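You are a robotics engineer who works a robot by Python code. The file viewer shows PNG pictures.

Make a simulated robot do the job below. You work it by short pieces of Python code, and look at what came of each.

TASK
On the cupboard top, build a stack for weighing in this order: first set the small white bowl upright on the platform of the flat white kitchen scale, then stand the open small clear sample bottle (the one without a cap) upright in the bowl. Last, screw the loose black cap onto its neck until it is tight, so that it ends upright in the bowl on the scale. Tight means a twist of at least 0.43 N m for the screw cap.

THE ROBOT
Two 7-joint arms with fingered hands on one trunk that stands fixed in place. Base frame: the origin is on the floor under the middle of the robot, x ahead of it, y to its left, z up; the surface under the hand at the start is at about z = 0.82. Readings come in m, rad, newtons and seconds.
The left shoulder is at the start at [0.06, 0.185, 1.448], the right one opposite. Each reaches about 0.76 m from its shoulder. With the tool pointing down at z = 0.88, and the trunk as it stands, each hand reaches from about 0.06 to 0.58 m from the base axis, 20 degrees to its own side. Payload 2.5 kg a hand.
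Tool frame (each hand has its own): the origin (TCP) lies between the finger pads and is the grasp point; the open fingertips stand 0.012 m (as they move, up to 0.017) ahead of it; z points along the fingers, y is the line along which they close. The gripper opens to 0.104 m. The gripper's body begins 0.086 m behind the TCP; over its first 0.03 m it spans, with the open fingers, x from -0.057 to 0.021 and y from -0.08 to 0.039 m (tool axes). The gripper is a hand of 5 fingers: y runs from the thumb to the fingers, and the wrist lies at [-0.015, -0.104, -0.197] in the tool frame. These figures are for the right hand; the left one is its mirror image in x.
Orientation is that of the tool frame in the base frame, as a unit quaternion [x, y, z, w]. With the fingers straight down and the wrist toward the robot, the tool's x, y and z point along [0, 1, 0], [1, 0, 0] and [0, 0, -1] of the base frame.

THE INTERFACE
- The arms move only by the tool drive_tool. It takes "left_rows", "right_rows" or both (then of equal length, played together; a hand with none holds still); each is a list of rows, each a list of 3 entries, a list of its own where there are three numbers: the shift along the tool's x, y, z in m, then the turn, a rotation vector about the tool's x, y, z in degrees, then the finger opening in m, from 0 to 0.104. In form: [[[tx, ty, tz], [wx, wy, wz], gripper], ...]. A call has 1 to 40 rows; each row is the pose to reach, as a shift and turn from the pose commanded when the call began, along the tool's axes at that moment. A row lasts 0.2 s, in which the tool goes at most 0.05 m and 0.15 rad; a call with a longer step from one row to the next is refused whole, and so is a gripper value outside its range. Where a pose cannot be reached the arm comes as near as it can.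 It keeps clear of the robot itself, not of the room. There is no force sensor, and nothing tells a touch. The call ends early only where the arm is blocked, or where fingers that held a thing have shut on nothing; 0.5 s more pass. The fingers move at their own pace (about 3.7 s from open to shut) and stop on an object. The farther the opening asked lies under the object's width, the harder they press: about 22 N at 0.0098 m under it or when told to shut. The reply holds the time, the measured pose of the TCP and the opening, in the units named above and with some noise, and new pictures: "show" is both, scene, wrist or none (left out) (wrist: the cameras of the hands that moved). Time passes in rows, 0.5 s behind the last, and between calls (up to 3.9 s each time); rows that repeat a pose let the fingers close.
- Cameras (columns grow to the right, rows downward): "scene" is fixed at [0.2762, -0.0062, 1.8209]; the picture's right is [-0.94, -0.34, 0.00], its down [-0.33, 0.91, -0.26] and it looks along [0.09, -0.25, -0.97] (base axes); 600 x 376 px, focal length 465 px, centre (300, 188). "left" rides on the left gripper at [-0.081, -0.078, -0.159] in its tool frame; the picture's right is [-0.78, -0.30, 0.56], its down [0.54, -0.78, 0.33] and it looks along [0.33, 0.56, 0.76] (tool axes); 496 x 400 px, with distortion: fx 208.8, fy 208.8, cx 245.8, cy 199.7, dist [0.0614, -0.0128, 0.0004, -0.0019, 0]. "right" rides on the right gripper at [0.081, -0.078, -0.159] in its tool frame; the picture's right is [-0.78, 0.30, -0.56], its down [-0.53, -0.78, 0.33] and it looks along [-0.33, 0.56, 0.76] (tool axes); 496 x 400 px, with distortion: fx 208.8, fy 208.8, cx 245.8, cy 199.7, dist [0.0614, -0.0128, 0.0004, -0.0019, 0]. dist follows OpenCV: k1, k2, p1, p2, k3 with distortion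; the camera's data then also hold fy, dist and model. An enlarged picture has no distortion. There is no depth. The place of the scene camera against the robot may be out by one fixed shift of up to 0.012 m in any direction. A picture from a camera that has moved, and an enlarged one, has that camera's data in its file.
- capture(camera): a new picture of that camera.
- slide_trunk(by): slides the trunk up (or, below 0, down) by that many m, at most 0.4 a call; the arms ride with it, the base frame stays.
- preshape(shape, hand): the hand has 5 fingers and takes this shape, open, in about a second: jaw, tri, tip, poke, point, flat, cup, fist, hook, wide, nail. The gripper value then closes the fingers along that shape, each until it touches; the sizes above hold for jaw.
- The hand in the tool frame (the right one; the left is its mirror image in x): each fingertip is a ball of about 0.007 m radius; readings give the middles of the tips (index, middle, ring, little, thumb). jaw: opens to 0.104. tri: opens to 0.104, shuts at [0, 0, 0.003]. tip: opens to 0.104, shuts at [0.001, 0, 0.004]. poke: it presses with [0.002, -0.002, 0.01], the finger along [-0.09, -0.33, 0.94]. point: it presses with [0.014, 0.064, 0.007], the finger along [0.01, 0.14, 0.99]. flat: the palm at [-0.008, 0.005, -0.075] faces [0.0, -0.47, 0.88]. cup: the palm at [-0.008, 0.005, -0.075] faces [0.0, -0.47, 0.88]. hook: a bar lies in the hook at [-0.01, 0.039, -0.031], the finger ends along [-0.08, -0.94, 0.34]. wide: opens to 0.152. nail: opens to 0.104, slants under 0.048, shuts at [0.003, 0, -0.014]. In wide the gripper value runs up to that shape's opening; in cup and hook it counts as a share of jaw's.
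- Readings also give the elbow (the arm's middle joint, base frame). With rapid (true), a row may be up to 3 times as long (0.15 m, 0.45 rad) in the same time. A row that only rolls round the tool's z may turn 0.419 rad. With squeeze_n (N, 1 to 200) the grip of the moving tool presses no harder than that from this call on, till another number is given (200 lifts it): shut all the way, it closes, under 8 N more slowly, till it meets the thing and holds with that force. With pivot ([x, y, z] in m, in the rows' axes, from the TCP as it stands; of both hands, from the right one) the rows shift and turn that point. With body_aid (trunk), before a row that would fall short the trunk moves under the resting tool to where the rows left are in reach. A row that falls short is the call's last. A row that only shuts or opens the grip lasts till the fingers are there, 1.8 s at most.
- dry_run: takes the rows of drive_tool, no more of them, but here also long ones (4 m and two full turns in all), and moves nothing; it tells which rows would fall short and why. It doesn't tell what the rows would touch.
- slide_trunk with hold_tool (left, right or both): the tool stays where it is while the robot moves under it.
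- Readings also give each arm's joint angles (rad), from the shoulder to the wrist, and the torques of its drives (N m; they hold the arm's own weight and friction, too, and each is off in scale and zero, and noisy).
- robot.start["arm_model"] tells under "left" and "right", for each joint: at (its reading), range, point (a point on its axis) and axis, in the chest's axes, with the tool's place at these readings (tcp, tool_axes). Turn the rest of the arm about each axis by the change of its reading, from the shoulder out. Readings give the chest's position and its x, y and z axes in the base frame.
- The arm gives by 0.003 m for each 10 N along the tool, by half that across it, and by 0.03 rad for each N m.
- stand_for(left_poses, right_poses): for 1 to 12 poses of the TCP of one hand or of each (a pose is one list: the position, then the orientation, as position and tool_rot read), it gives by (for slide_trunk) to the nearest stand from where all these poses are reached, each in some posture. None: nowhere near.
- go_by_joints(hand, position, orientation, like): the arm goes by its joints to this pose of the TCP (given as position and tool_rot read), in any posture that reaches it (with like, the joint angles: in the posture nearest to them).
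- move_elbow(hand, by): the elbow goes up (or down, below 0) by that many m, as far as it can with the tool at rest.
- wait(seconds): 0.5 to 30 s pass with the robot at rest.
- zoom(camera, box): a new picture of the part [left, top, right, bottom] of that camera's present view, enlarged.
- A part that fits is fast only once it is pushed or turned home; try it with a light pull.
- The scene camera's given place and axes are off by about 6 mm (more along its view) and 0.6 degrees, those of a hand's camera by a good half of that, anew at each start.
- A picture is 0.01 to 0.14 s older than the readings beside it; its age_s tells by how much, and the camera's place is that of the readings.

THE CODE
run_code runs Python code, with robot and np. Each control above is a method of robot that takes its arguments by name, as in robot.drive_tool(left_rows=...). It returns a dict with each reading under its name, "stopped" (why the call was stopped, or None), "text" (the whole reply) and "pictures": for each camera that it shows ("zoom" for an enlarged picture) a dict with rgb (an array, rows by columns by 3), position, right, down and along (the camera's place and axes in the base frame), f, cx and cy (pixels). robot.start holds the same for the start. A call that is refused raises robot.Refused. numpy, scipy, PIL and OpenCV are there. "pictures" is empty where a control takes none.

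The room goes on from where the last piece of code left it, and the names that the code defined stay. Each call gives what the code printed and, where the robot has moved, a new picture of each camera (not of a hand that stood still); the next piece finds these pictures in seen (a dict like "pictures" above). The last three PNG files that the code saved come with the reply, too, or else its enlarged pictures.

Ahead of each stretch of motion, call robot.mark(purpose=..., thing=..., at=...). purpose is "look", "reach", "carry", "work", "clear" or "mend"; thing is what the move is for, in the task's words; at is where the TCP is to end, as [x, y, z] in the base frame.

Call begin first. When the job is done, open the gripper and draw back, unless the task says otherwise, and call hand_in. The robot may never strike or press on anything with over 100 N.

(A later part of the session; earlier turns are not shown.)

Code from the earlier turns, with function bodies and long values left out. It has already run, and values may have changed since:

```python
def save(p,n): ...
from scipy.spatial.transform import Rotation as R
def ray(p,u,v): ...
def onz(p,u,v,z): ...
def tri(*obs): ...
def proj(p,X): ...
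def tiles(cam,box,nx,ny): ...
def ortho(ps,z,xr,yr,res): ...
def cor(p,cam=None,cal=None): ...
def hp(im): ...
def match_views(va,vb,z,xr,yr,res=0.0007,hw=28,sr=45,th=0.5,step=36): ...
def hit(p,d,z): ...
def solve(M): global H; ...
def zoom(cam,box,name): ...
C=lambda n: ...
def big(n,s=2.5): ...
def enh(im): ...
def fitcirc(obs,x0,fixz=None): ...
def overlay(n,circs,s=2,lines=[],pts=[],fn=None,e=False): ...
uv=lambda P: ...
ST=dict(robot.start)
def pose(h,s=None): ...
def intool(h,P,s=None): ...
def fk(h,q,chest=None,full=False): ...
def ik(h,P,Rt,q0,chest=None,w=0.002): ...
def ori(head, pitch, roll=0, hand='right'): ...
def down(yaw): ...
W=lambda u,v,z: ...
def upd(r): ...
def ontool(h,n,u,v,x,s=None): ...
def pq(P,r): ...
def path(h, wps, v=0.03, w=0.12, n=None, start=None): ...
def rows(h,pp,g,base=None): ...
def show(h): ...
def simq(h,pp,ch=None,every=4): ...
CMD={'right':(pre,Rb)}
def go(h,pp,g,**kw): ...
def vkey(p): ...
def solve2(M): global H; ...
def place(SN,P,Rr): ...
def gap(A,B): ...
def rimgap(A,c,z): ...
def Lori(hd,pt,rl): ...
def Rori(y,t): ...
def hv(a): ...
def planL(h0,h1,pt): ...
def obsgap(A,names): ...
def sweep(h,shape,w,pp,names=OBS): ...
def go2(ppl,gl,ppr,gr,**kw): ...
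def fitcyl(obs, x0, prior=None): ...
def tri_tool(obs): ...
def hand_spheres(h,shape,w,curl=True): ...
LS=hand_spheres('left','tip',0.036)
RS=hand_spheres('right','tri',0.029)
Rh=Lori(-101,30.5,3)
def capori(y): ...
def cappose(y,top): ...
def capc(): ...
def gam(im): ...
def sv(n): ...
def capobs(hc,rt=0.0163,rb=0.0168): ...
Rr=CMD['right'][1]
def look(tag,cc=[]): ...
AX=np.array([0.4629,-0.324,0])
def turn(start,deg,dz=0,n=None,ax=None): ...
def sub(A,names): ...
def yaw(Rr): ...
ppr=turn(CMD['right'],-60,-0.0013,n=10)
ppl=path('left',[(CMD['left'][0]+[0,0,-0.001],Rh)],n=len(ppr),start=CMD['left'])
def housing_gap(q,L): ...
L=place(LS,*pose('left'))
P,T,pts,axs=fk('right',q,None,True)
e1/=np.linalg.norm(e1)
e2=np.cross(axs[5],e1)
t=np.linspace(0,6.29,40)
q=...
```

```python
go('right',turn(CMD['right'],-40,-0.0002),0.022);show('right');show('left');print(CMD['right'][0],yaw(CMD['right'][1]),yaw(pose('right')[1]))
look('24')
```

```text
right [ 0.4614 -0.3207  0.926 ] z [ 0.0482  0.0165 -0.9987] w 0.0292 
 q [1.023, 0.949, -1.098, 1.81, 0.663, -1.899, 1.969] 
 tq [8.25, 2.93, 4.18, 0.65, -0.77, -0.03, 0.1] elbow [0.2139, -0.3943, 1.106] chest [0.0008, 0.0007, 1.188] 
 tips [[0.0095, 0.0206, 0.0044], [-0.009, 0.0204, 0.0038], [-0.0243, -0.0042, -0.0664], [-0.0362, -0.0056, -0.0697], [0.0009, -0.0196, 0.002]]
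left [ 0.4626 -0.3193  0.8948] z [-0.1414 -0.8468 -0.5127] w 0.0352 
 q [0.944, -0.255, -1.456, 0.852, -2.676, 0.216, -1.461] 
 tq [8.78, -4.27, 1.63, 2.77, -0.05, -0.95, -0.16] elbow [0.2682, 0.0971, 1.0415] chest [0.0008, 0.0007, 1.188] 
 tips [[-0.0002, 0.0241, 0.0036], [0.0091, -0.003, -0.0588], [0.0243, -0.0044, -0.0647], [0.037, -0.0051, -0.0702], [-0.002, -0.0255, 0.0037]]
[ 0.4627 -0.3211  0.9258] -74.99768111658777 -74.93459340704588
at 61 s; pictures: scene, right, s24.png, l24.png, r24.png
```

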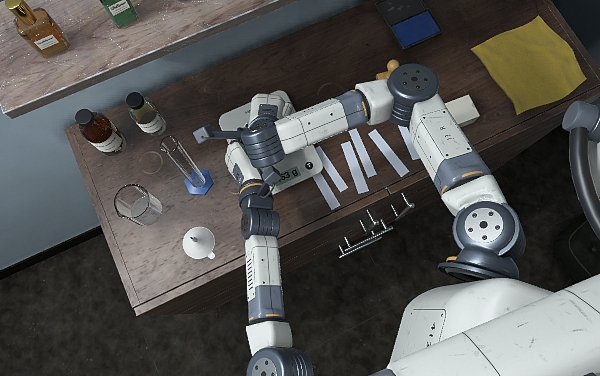

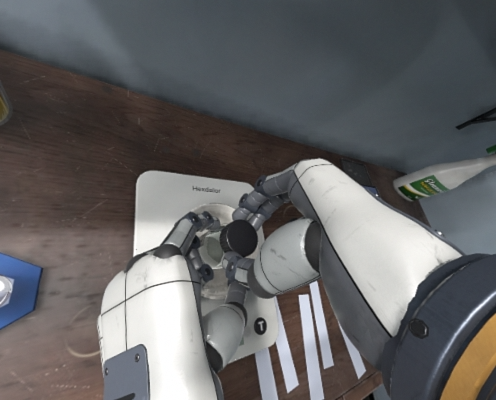

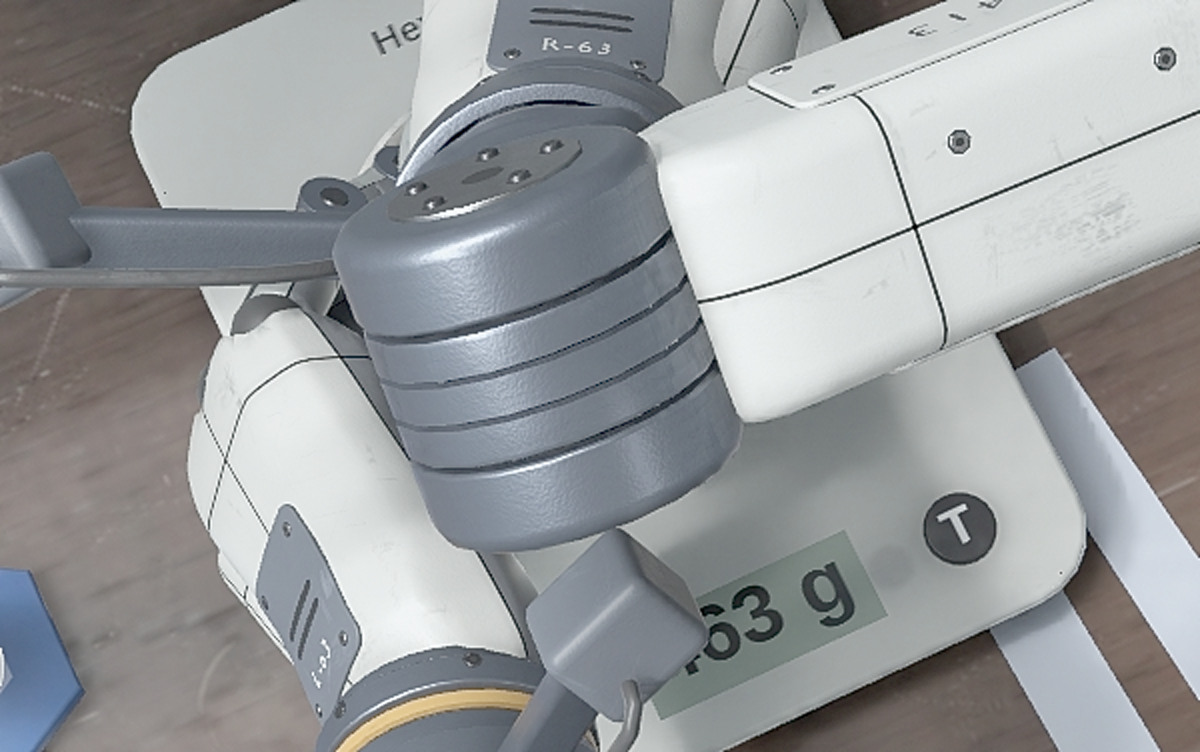

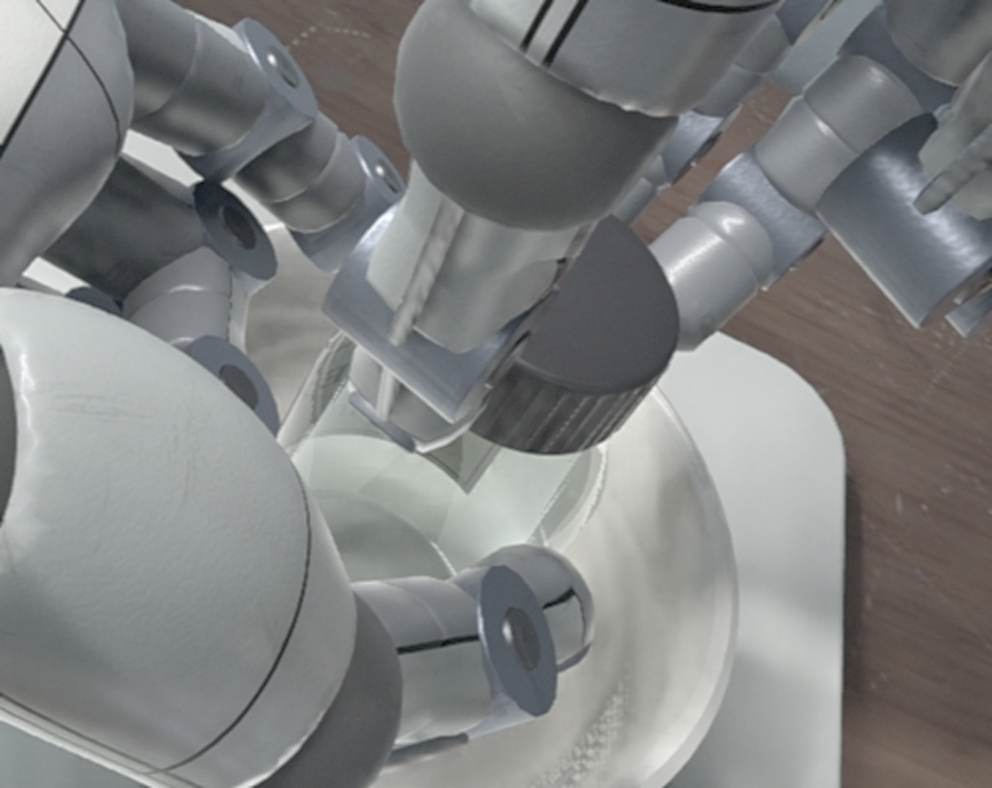

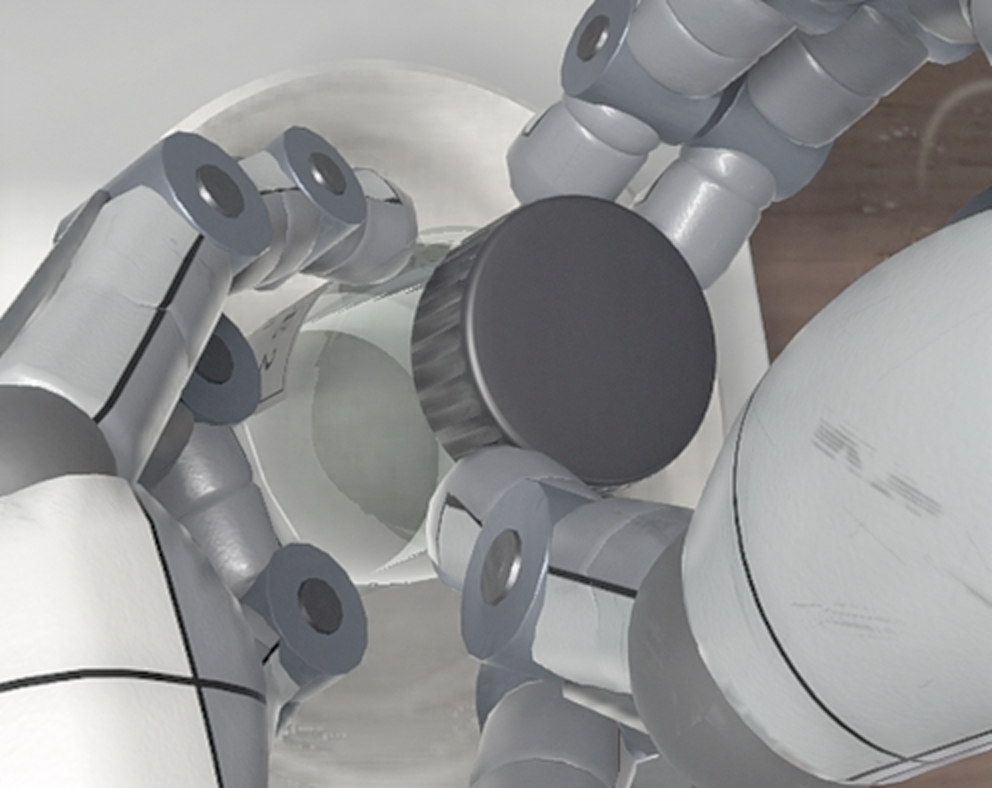

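```python
TOT=100
def regrip(y0=25,z=None,op=0.040):
    P0_,R0=CMD['right'];y=yaw(R0);Rv=down(y);z=z or P0_[2]
    Pv=AX+[0,0,z]-Rv.apply([0,0.0013,0])
    a=[(P0_,R0)]*2+path('right',[(Pv,Rv)],n=2,start=CMD['right'])
    b=turn((Pv,Rv),y0-y)
    go('right',a+b,[0.032,op,op,op]+[op]*len(b))
robot.mark(purpose='work',thing='black screw cap',at=[0.462,-0.3245,0.926])
regrip(25,0.9262);show('right');print(CMD['right'][0])
look('25',[[AX[0],AX[1],0.928,0.0163],[AX[0],AX[1],0.9165,0.0168]])
```

```text
right [ 0.4613 -0.3235  0.925 ] z [-0.0038 -0.0023 -1.    ] w 0.0402 
 q [0.935, 1.37, -1.072, 1.724, 1.52, -0.827, -0.143] 
 tq [7.22, 3.52, 5.34, 0.8, 0.01, 0.64, 0.06] elbow [0.1231, -0.4465, 1.1507] chest [0.0008, 0.0005, 1.188] 
 tips [[0.0089, 0.0275, 0.0041], [-0.0089, 0.027, 0.0049], [-0.0254, -0.007, -0.0558], [-0.0362, -0.0075, -0.0618], [0.0003, -0.0278, 0.0022]]
[ 0.4617 -0.3245  0.9262]
at 65 s; pictures: scene, right, s25.png, l25.png, r25.png
```

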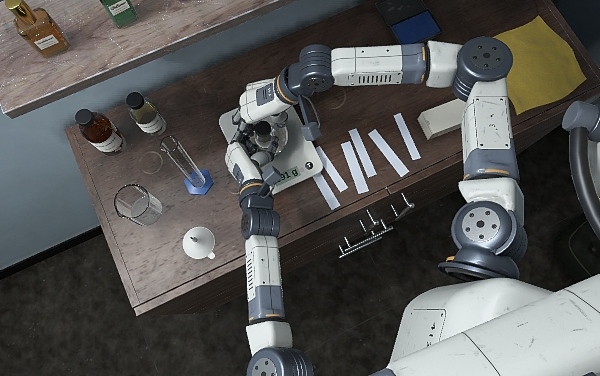

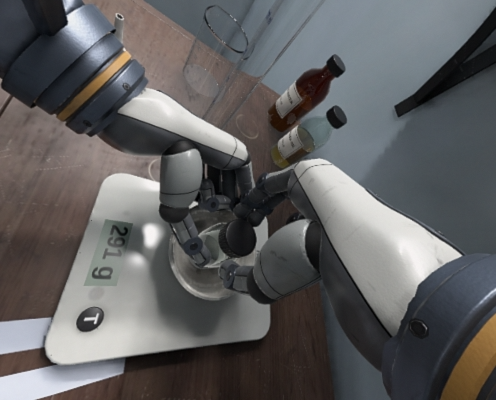

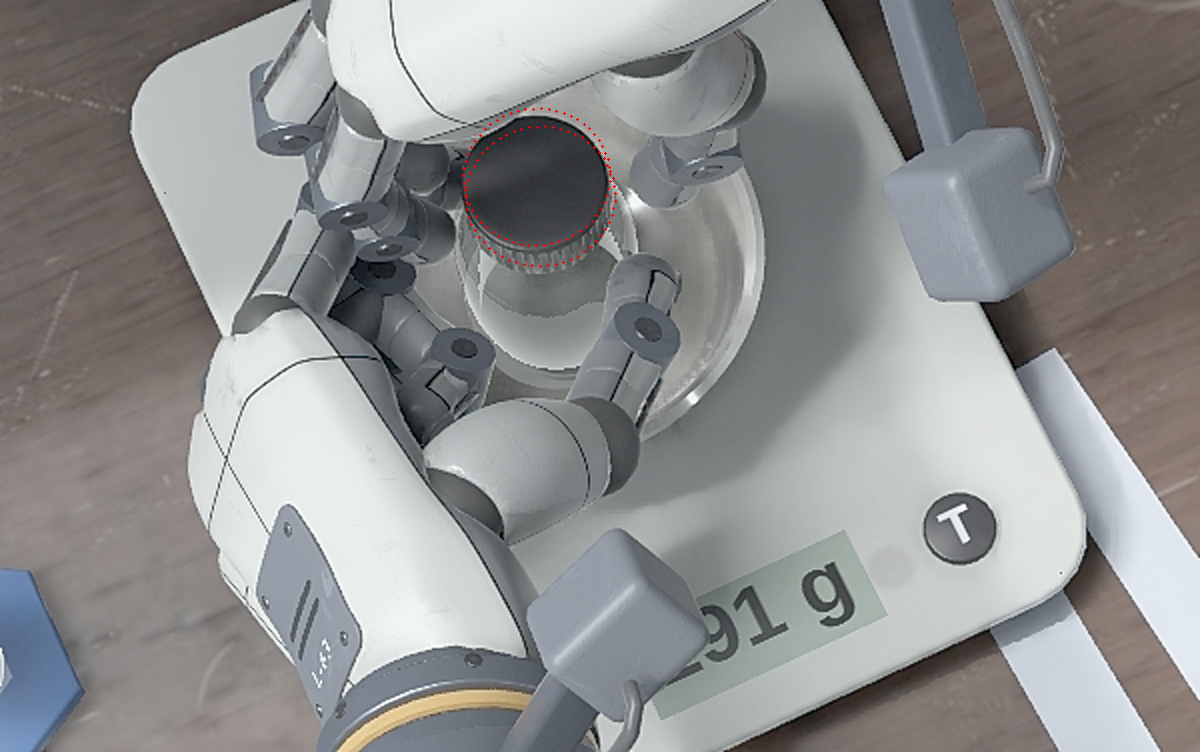

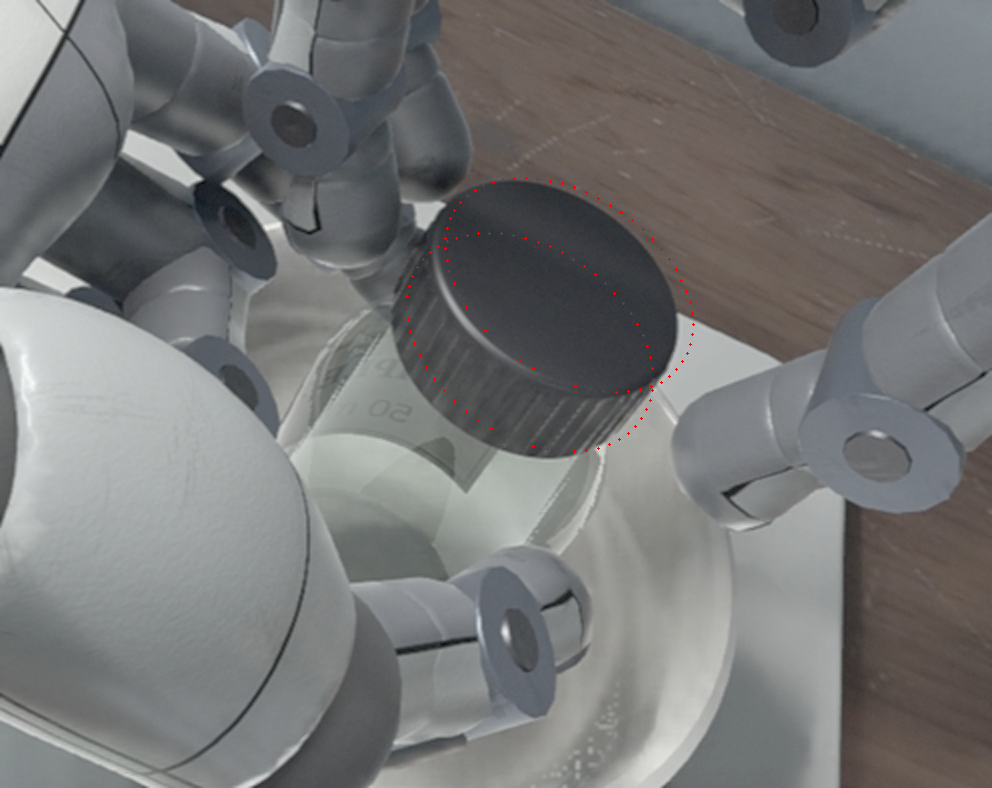

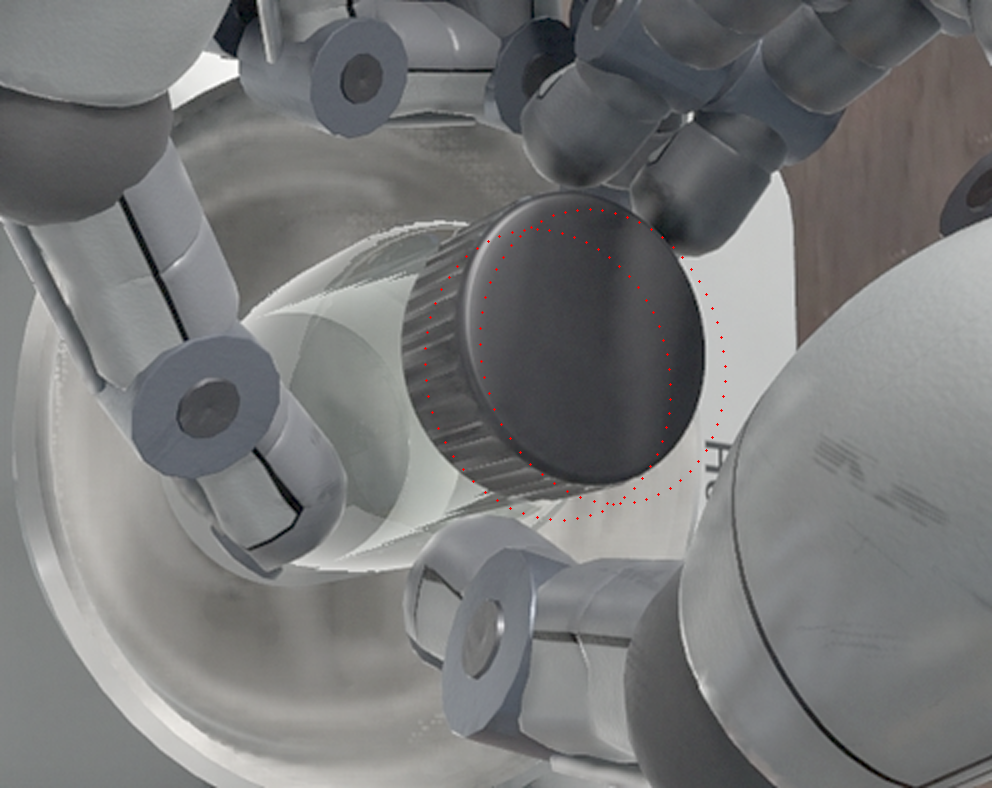

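```python
AX=np.array([0.4635,-0.3232,0])
def grip(z,y=None):
    y=yaw(CMD['right'][1]) if y is None else y;Rv=down(y);Pv=AX+[0,0,z]-Rv.apply([0,0.0018,0])
    go('right',[(Pv,Rv)]*5,[0.035,0.03,0.024,0.016,0.016],squeeze_n=200)
LOG=[]
def tq(h):
    q=np.array(ST[h+'_joint angles']);P,T,pts,axs=fk(h,q,None,True);return axs,pts,np.array(ST[h+'_joint torques'])
def rep(tag=''):
    LOG.append((tag,{k:v for k,v in ST.items() if k not in('text','arm_model','pictures')},dict(CMD)))
    print(tag,'yaw cmd %.2f meas %.2f'%(yaw(CMD['right'][1]),yaw(pose('right')[1])),'dP',pose('right')[0]-CMD['right'][0],'w',ST['right_gripper_width'],'| left yaw %.2f'%yaw(pose('left')[1]),pose('left')[0],ST['left_gripper_width'])
    print('  tqR',ST['right_joint torques'],'tqL',ST['left_joint torques'])
    print('  tipsR',[ST['right_fingertips'][i] for i in (0,1,4)],'tipsL',[ST['left_fingertips'][i] for i in (0,4)])
grip(0.9262);rep('grip2')
zoom('left',[205,175,305,290],'l26a');sv('l26a')
go('right',turn(CMD['right'],-100,-0.0007),0.016);TOT+=100;rep('stroke2')
zoom('left',[205,175,305,290],'l26');sv('l26');zoom('right',[180,195,280,295],'r26');sv('r26')
```

```text
grip2 yaw cmd 25.00 meas 24.91 dP [-0.0008  0.0002 -0.0016] w 0.0265 | left yaw -11.23 [ 0.4627 -0.3191  0.895 ] 0.0349
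  tqR [7.61, 3.78, 5.52, 1.16, 0.15, 0.83, 0.02] tqL [8.53, -4.71, 1.68, 2.58, -0.15, -0.81, -0.18]
  tipsR [[0.0078, 0.0218, 0.0043], [-0.0077, 0.0193, 0.0028], [0.0002, -0.0188, 0.002]] tipsL [[-0.0002, 0.0241, 0.0036], [-0.0009, -0.0248, 0.0025]]
stroke2 yaw cmd -75.00 meas -74.94 dP [-0.001  -0.     -0.0019] w 0.0249 | left yaw -11.26 [ 0.463  -0.3193  0.8952] 0.0356
  tqR [11.42, 2.34, 4.94, 1.0, -1.51, 0.01, 0.22] tqL [8.24, -5.09, 0.92, 2.62, -0.05, -0.84, -0.3]
  tipsR [[0.009, 0.0215, 0.0047], [-0.0077, 0.0193, 0.0028], [-0.0013, -0.0187, 0.0015]] tipsL [[-0.0008, 0.0253, 0.0043], [-0.0011, -0.0242, 0.0035]]
at 70 s; pictures: scene, right, l26a.png, l26.png, r26.png
```

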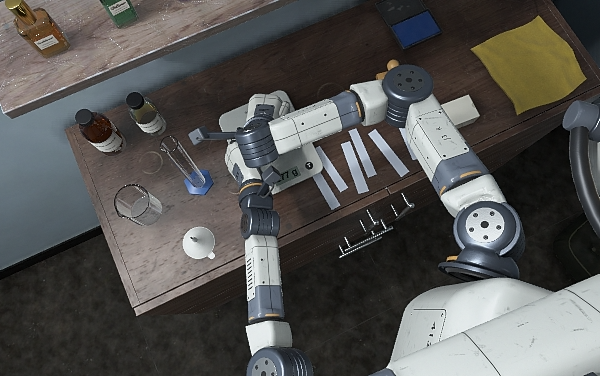

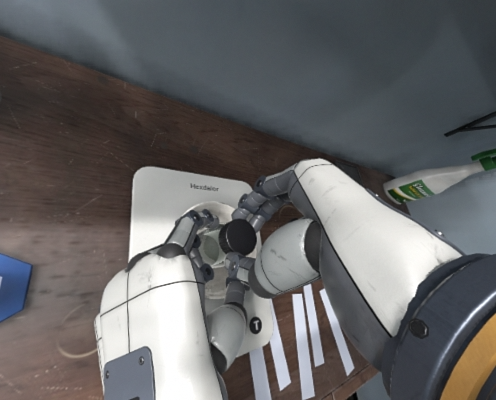

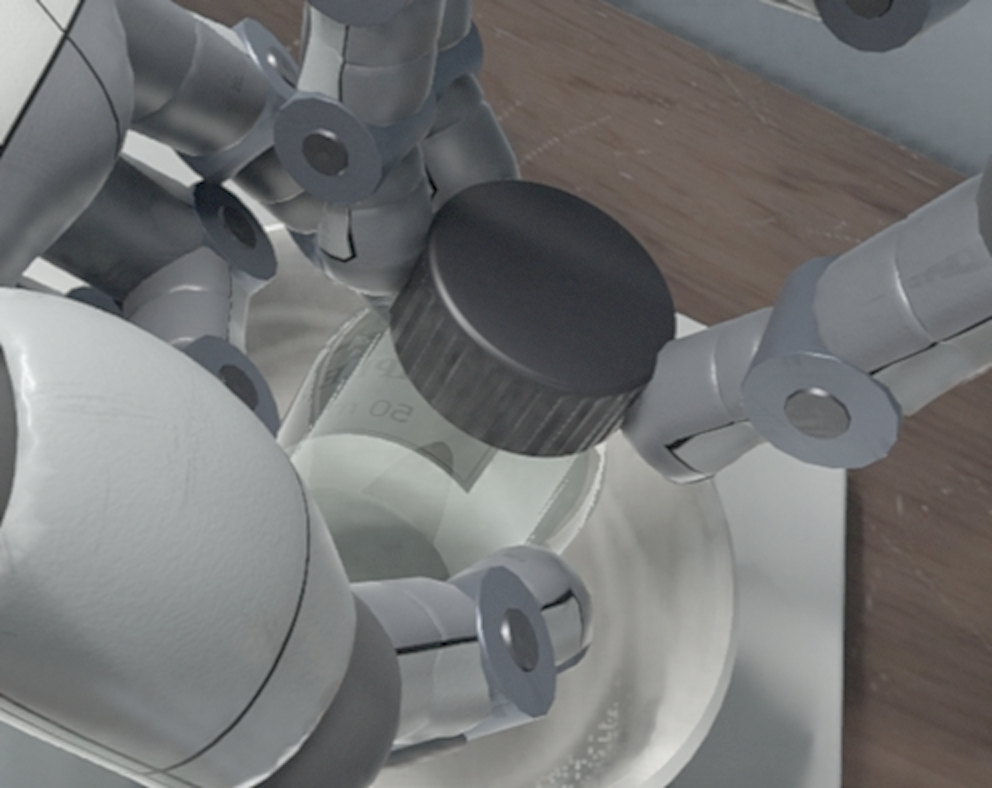

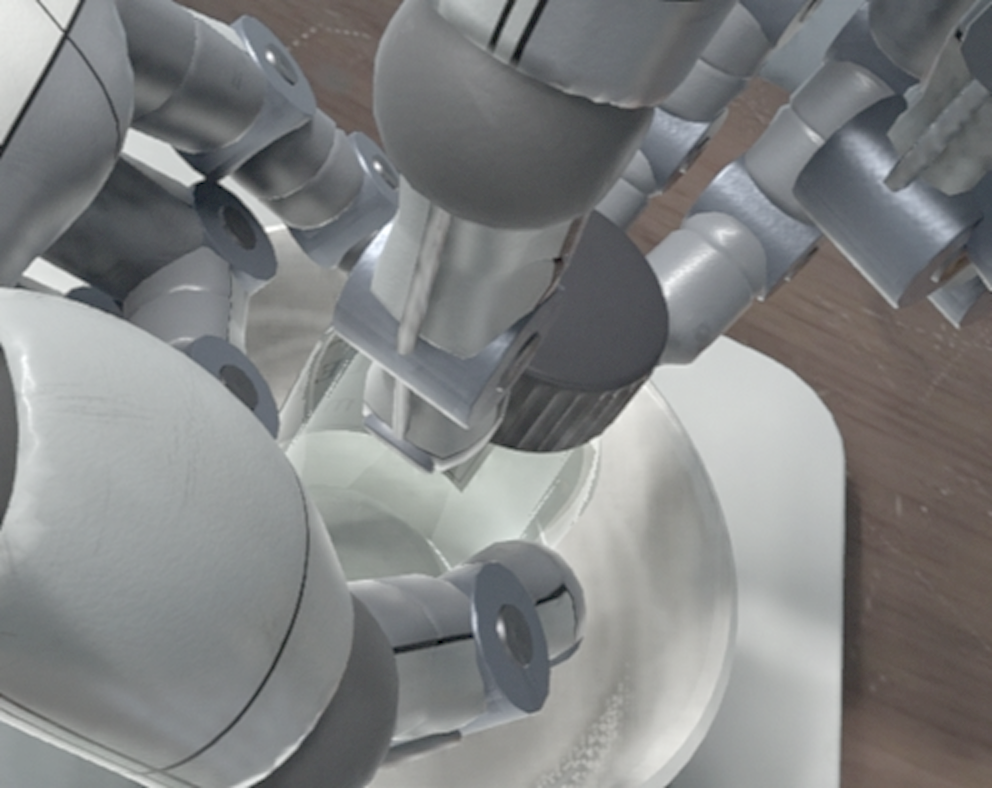

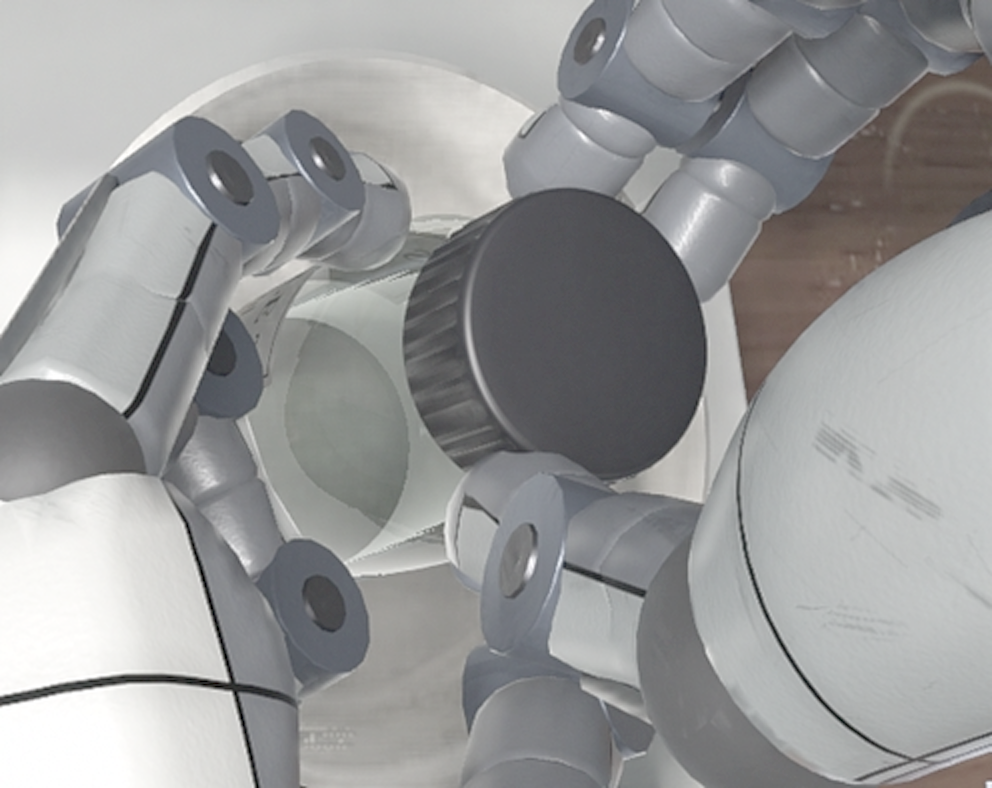

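```python
AX=np.array([0.4631,-0.3232,0])
regrip(25,0.926);grip(0.926);rep('grip3')
zoom('left',[205,175,305,290],'l27a');sv('l27a')
go('right',turn(CMD['right'],-45,-0.0003),0.016);TOT+=45;rep('stroke3a')
zoom('left',[205,175,305,290],'l27');sv('l27');zoom('right',[180,195,280,295],'r27');sv('r27')
```

```text
grip3 yaw cmd 25.00 meas 24.75 dP [-0.0008  0.0011 -0.0013] w 0.0264 | left yaw -10.96 [ 0.4627 -0.3193  0.895 ] 0.0355
  tqR [7.74, 3.64, 5.48, 0.99, 0.15, 0.66, -0.03] tqL [8.35, -4.37, 1.83, 2.37, -0.16, -0.75, -0.17]
  tipsR [[0.008, 0.021, 0.0038], [-0.0086, 0.0208, 0.0025], [0.0016, -0.0192, 0.0021]] tipsL [[-0.001, 0.0254, 0.0027], [-0.0013, -0.0248, 0.0035]]
stroke3a yaw cmd -20.00 meas -20.11 dP [-0.      0.0015 -0.0009] w 0.0257 | left yaw -11.29 [ 0.4625 -0.3196  0.8953] 0.0351
  tqR [8.5, 3.19, 6.05, 0.99, -1.07, 0.27, 0.06] tqL [8.48, -2.67, 1.46, 2.85, -0.18, -0.4, -0.26]
  tipsR [[0.008, 0.021, 0.0038], [-0.0091, 0.0208, 0.0026], [0.0016, -0.0192, 0.0021]] tipsL [[-0.001, 0.0254, 0.0027], [-0.0013, -0.0248, 0.0035]]
at 79 s; pictures: scene, right, l27a.png, l27.png, r27.png
```

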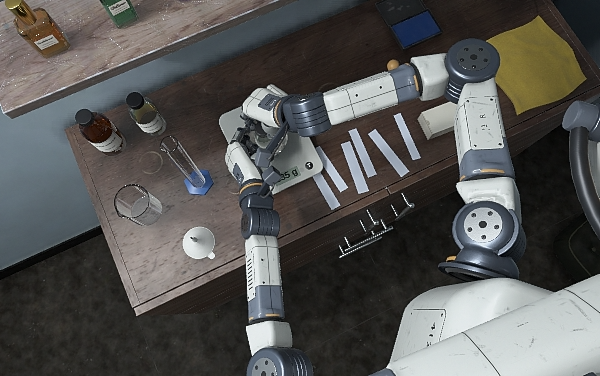

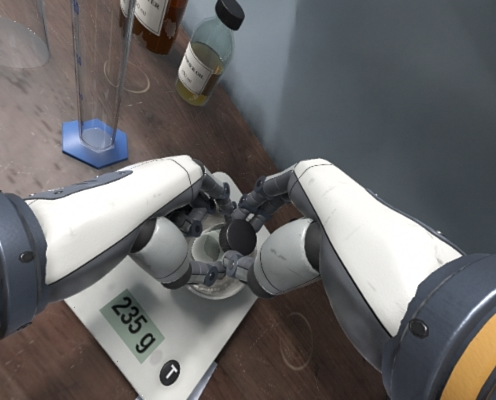

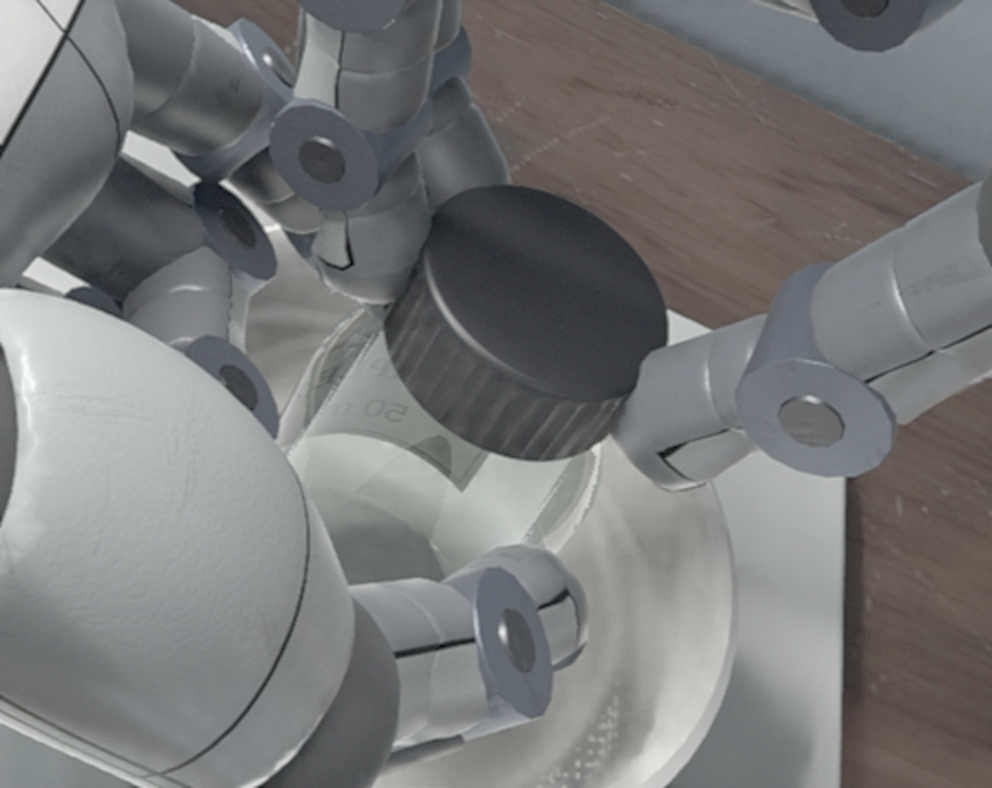

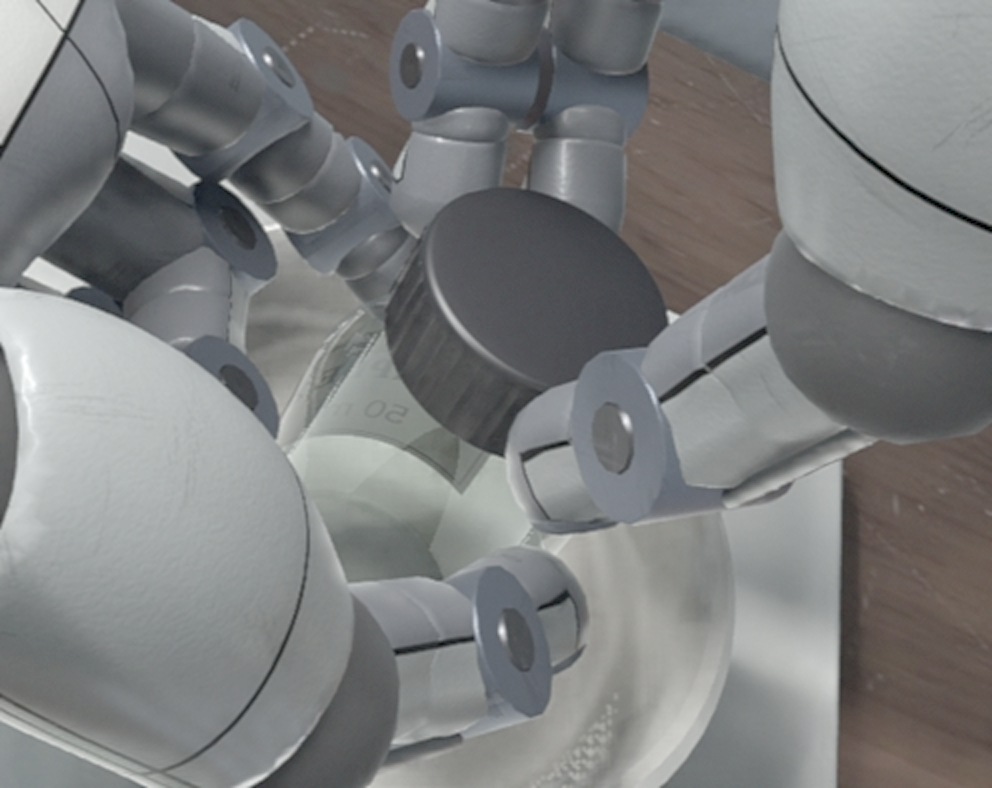

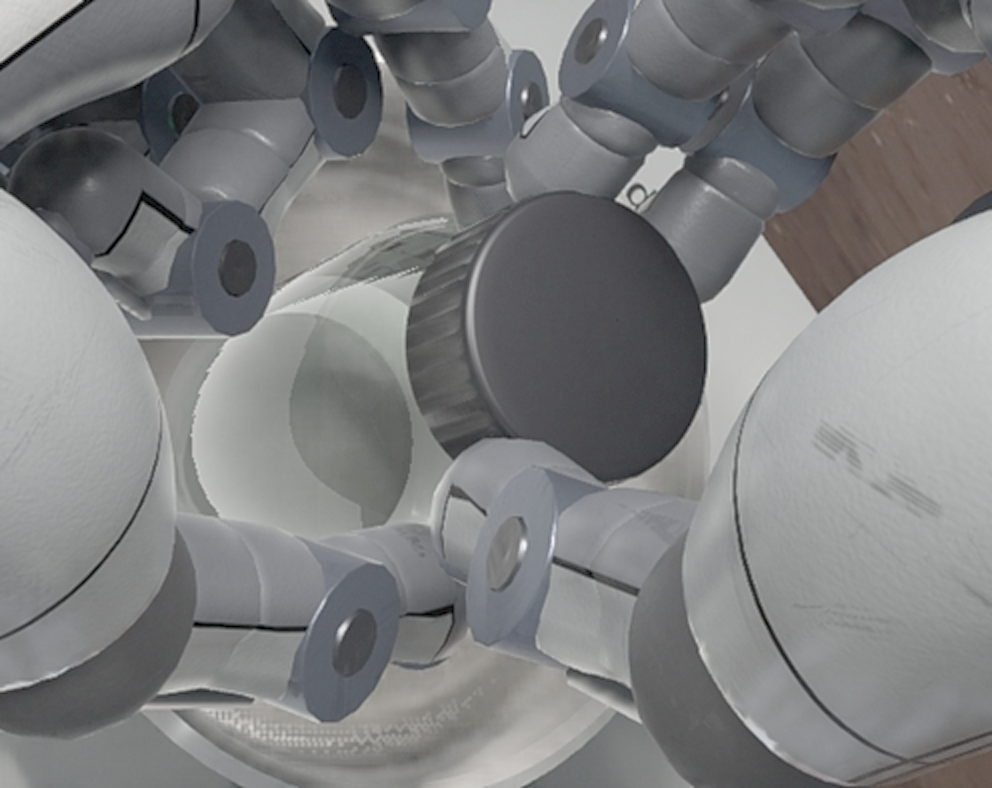

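```python
def step(deg,tag,n=None,dz=None):
    global TOT
    go('right',turn(CMD['right'],-deg,-deg*0.0025/360 if dz is None else dz,n=n),0.016);TOT+=deg;rep(f'{tag} tot {TOT}')
    zoom('left',[205,175,305,290],'l'+tag);sv('l'+tag);zoom('right',[180,195,280,295],'r'+tag);sv('r'+tag)
step(32,'28',n=6)
```

```text
28 tot 277 yaw cmd -52.00 meas -51.57 dP [ 0.      0.0017 -0.0016] w 0.0252 | left yaw -11.48 [ 0.461  -0.3218  0.8963] 0.036
  tqR [8.6, 3.62, 5.36, -0.11, -1.49, -0.51, 0.27] tqL [8.24, -2.18, 1.07, 1.66, -0.16, -0.35, -0.24]
  tipsR [[0.0088, 0.0191, 0.0035], [-0.0089, 0.0215, 0.0034], [-0.003, -0.0185, 0.0014]] tipsL [[-0.0011, 0.0247, 0.0039], [0.0002, -0.0243, 0.0019]]
at 80 s; pictures: scene, right, l28.png, r28.png
```

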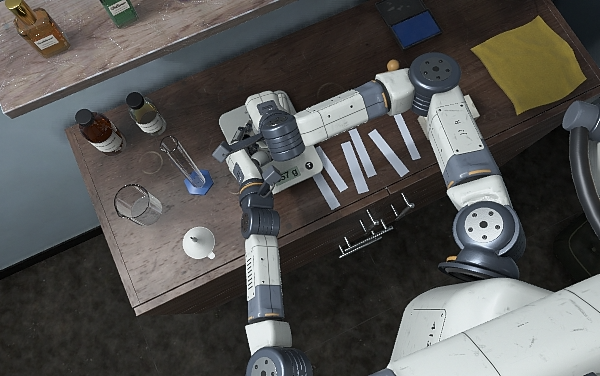

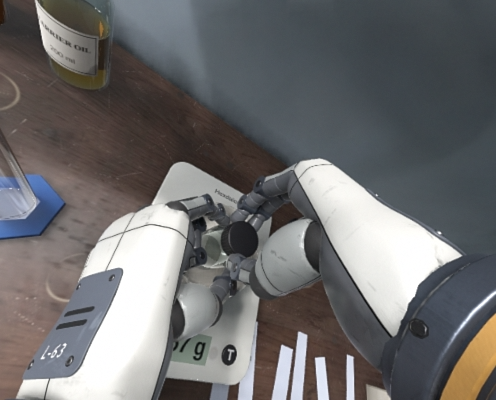

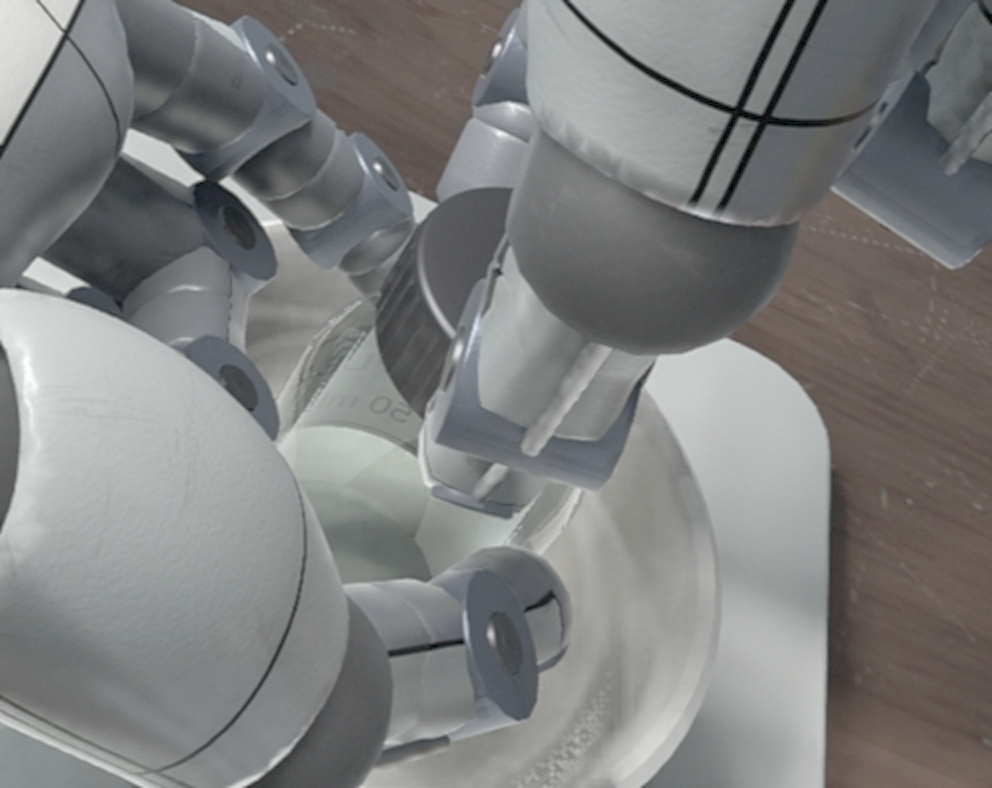

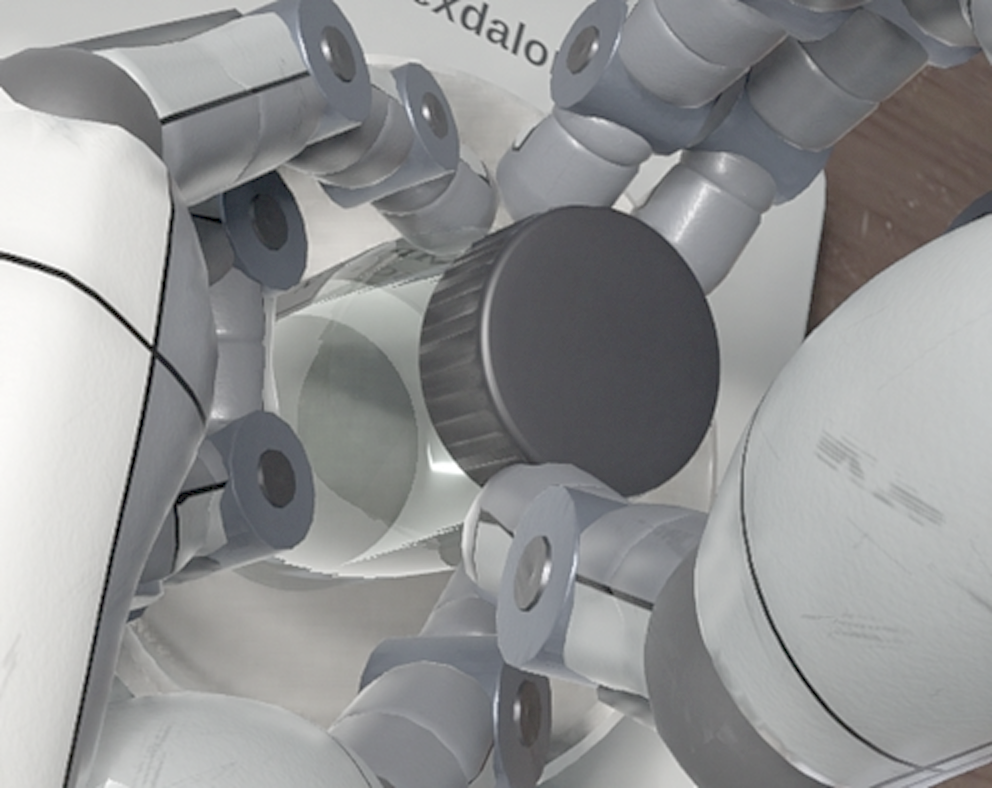

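```python
for i in range(3):
    r=robot.capture(camera='scene');print({k:v for k,v in r.items() if 'torq' in k or k in('time','right_tool_rot')})
FREE={'right':[([0.358,1.95,-1.005,2.194,0.784,-0.346,1.023],[3.54,6.3,3.86,0.12,-0.22,0.40,0.015]),
([0.356,1.951,-1.0,2.194,0.787,-0.344,1.021],[3.92,5.97,3.83,0.06,-0.26,0.39,0.02]),
([0.967,1.089,-0.977,1.337,0.553,-1.681,2.375],[8.71,3.85,4.12,1.35,-0.95,-0.28,-0.02]),
([0.96,0.85,-1.007,0.853,0.45,-1.388,2.316],[10.4,3.75,2.68,1.64,-0.9,-0.21,0.01]),
([0.717,1.3,-1.025,2.154,0.475,-1.393,2.218],[7.05,4.33,4.97,1.62,-0.77,-0.13,-0.1]),
([0.766,1.236,-1.25,2.316,0.49,-1.094,1.162],[6.43,3.4,4.31,1.9,-0.53,0.34,0.01]),
([0.695,1.225,-1.295,2.22,0.421,-0.918,1.073],[5.48,2.88,3.99,2.39,-0.57,0.41,0.05]),
([0.836,1.41,-1.182,2.349,0.745,-0.96,0.92],[5.39,2.92,4.34,1.57,-0.52,0.38,0.02]),
([0.871,1.62,-1.056,1.62,1.588,-0.742,0.009],[5.54,5.73,5.4,0.37,-0.05,0.79,0.01]),
([0.871,1.621,-1.054,1.621,1.585,-0.742,0.012],[5.68,5.29,5.35,0.17,0.02,0.69,0.02]),
([1.007,1.384,-1.093,1.71,1.613,-0.876,-0.175],[6.81,3.23,5.49,0.44,0.25,0.68,-0.06]),
([1.005,1.384,-1.093,1.709,1.614,-0.876,-0.176],[7.17,3.43,5.42,0.9,0.16,0.67,0.02]),
([0.99,1.374,-1.098,1.691,1.616,-0.857,-0.192],[6.92,3.47,5.41,0.76,0.13,0.74,-0.05]),
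([0.935,1.37,-1.072,1.724,1.52,-0.827,-0.143],[7.22,3.52,5.34,0.8,0.01,0.64,0.06])]}
def greg(h,q):
    P,T,pts,axs=fk(h,q,None,True);g=np.array([0,0,9.81]);cols=[]
    for X,last in [(pts[3],3),(pts[2],2),(pts[5],5),(pts[6],6)]:
        cols.append([axs[i]@np.cross(X-pts[i],g) if i<last else 0 for i in range(7)])
    cols.append([axs[i]@np.cross(P+T@[-.015,-.04,-.11]-pts[i],g) for i in range(7)])
    for k in range(3): cols.append([axs[i]@np.cross(T[:,k],g) for i in range(7)])
    return np.c_[np.array(cols).T,np.eye(7)]
sig=np.array([.45,.35,.25,.25,.08,.06,.05])
A=np.concatenate([greg('right',q)/sig[:,None] for q,t in FREE['right']]);b=np.concatenate([np.array(t)/sig for q,t in FREE['right']])
th=np.linalg.lstsq(np.r_[A,0.05*np.eye(15)],np.r_[b,np.zeros(15)],rcond=None)[0];print('res',((A@th-b).reshape(-1,7)*sig).std(0))
LFREE=np.mean([[9.06,-4.03,2.29,2.95,-0.12,-1.15,-0.12],[9.22,-4.05,2.3,2.75,-0.08,-1.0,-0.04]],0)
def JT(h,q,c):
    P,T,pts,axs=fk(h,q,None,True);return np.c_[np.cross(axs,c-pts),axs]
def wrench(s):
    c=np.array([0.463,-0.3222,0.92]);Jr=JT('right',s['right_joint angles'],c);dr=np.array(s['right_joint torques'])-greg('right',s['right_joint angles'])@th
    Jl=-JT('left',s['left_joint angles'],c);dl=np.array(s['left_joint torques'])-LFREE
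    pr=np.diag(1/np.array([8,8,8,.15,.15,2]));o=[]
    for J,d,sg in [(Jr,dr,sig),(Jl,dl,sig),(np.r_[Jr,Jl],np.r_[dr,dl],np.r_[sig,sig*2])]:
        Aa=np.r_[J/sg[:,None],pr];w=np.linalg.lstsq(Aa,np.r_[d/sg,np.zeros(6)],rcond=None)[0];o.append((np.round(w,2),round(float(np.sqrt(np.linalg.inv(Aa.T@Aa)[5,5])),2)))
    return o
for tag,s,c in LOG: print(tag,*wrench(s),sep='\n   ')
```

```text
{}
{}
{}
res [0.326  0.2581 0.1457 0.1746 0.0641 0.0467 0.0364]
grip2
   (array([-0.02,  0.3 ,  0.62, -0.  , -0.05,  0.  ]), 0.1)
   (array([-1.52,  4.13,  2.7 , -0.02,  0.01,  0.07]), 0.34)
   (array([ 0.11,  0.58,  0.97, -0.09,  0.01, -0.02]), 0.08)
stroke2
   (array([ 3.21, -1.41,  1.37, -0.01,  0.01, -0.08]), 0.09)
   (array([-1.73,  4.99,  4.13,  0.04, -0.12,  0.58]), 0.34)
   (array([ 3.37, -1.14,  1.53, -0.05,  0.05, -0.1 ]), 0.08)
grip3
   (array([-0.51, -0.05,  0.89,  0.01,  0.02,  0.08]), 0.1)
   (array([-1.69,  3.63,  2.76, -0.01,  0.02,  0.04]), 0.34)
   (array([-0.56,  0.23,  1.12, -0.07,  0.03,  0.04]), 0.09)
stroke3a
   (array([ 0.15, -0.46,  2.62, -0.1 , -0.01, -0.1 ]), 0.09)
   (array([ 3.8 , -4.4 ,  0.67, -0.27,  0.07, -0.42]), 0.34)
   (array([ 0.47, -0.33,  2.5 , -0.14,  0.04, -0.12]), 0.08)
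28 tot 277
   (array([ 1.64, -2.92,  0.33, -0.01,  0.05, -0.33]), 0.09)
   (array([-0.  , -2.15,  3.22, -0.02, -0.04,  0.2 ]), 0.34)
   (array([ 1.3 , -2.31,  1.77, -0.08,  0.11, -0.37]), 0.08)
at 80 s; pictures: none, as the robot has not moved
```

```python
step(10,'29',n=4,dz=0)
print(*wrench(LOG[-1][1]),sep='\n')
```

```text
29 tot 287 yaw cmd -62.00 meas -61.76 dP [-0.0011  0.0028  0.    ] w 0.0248 | left yaw -11.78 [ 0.4608 -0.3213  0.895 ] 0.0357
  tqR [9.42, 3.63, 4.91, -0.16, -1.46, -0.68, 0.32] tqL [8.95, -1.86, 1.41, 2.15, -0.12, -0.47, -0.15]
  tipsR [[0.0088, 0.0191, 0.0035], [-0.0087, 0.0203, 0.0032], [-0.0017, -0.0198, 0.0028]] tipsL [[-0.0024, 0.025, 0.0035], [0.0002, -0.0243, 0.0019]]
(array([ 1.48, -3.2 ,  0.19, -0.01,  0.07, -0.39]), 0.09)
(array([ 2.15, -5.32,  0.85, -0.1 , -0.02, -0.11]), 0.35)
(array([ 1.33, -2.83,  1.03, -0.05,  0.1 , -0.41]), 0.08)
at 82 s; pictures: scene, right, l29.png, r29.png
```

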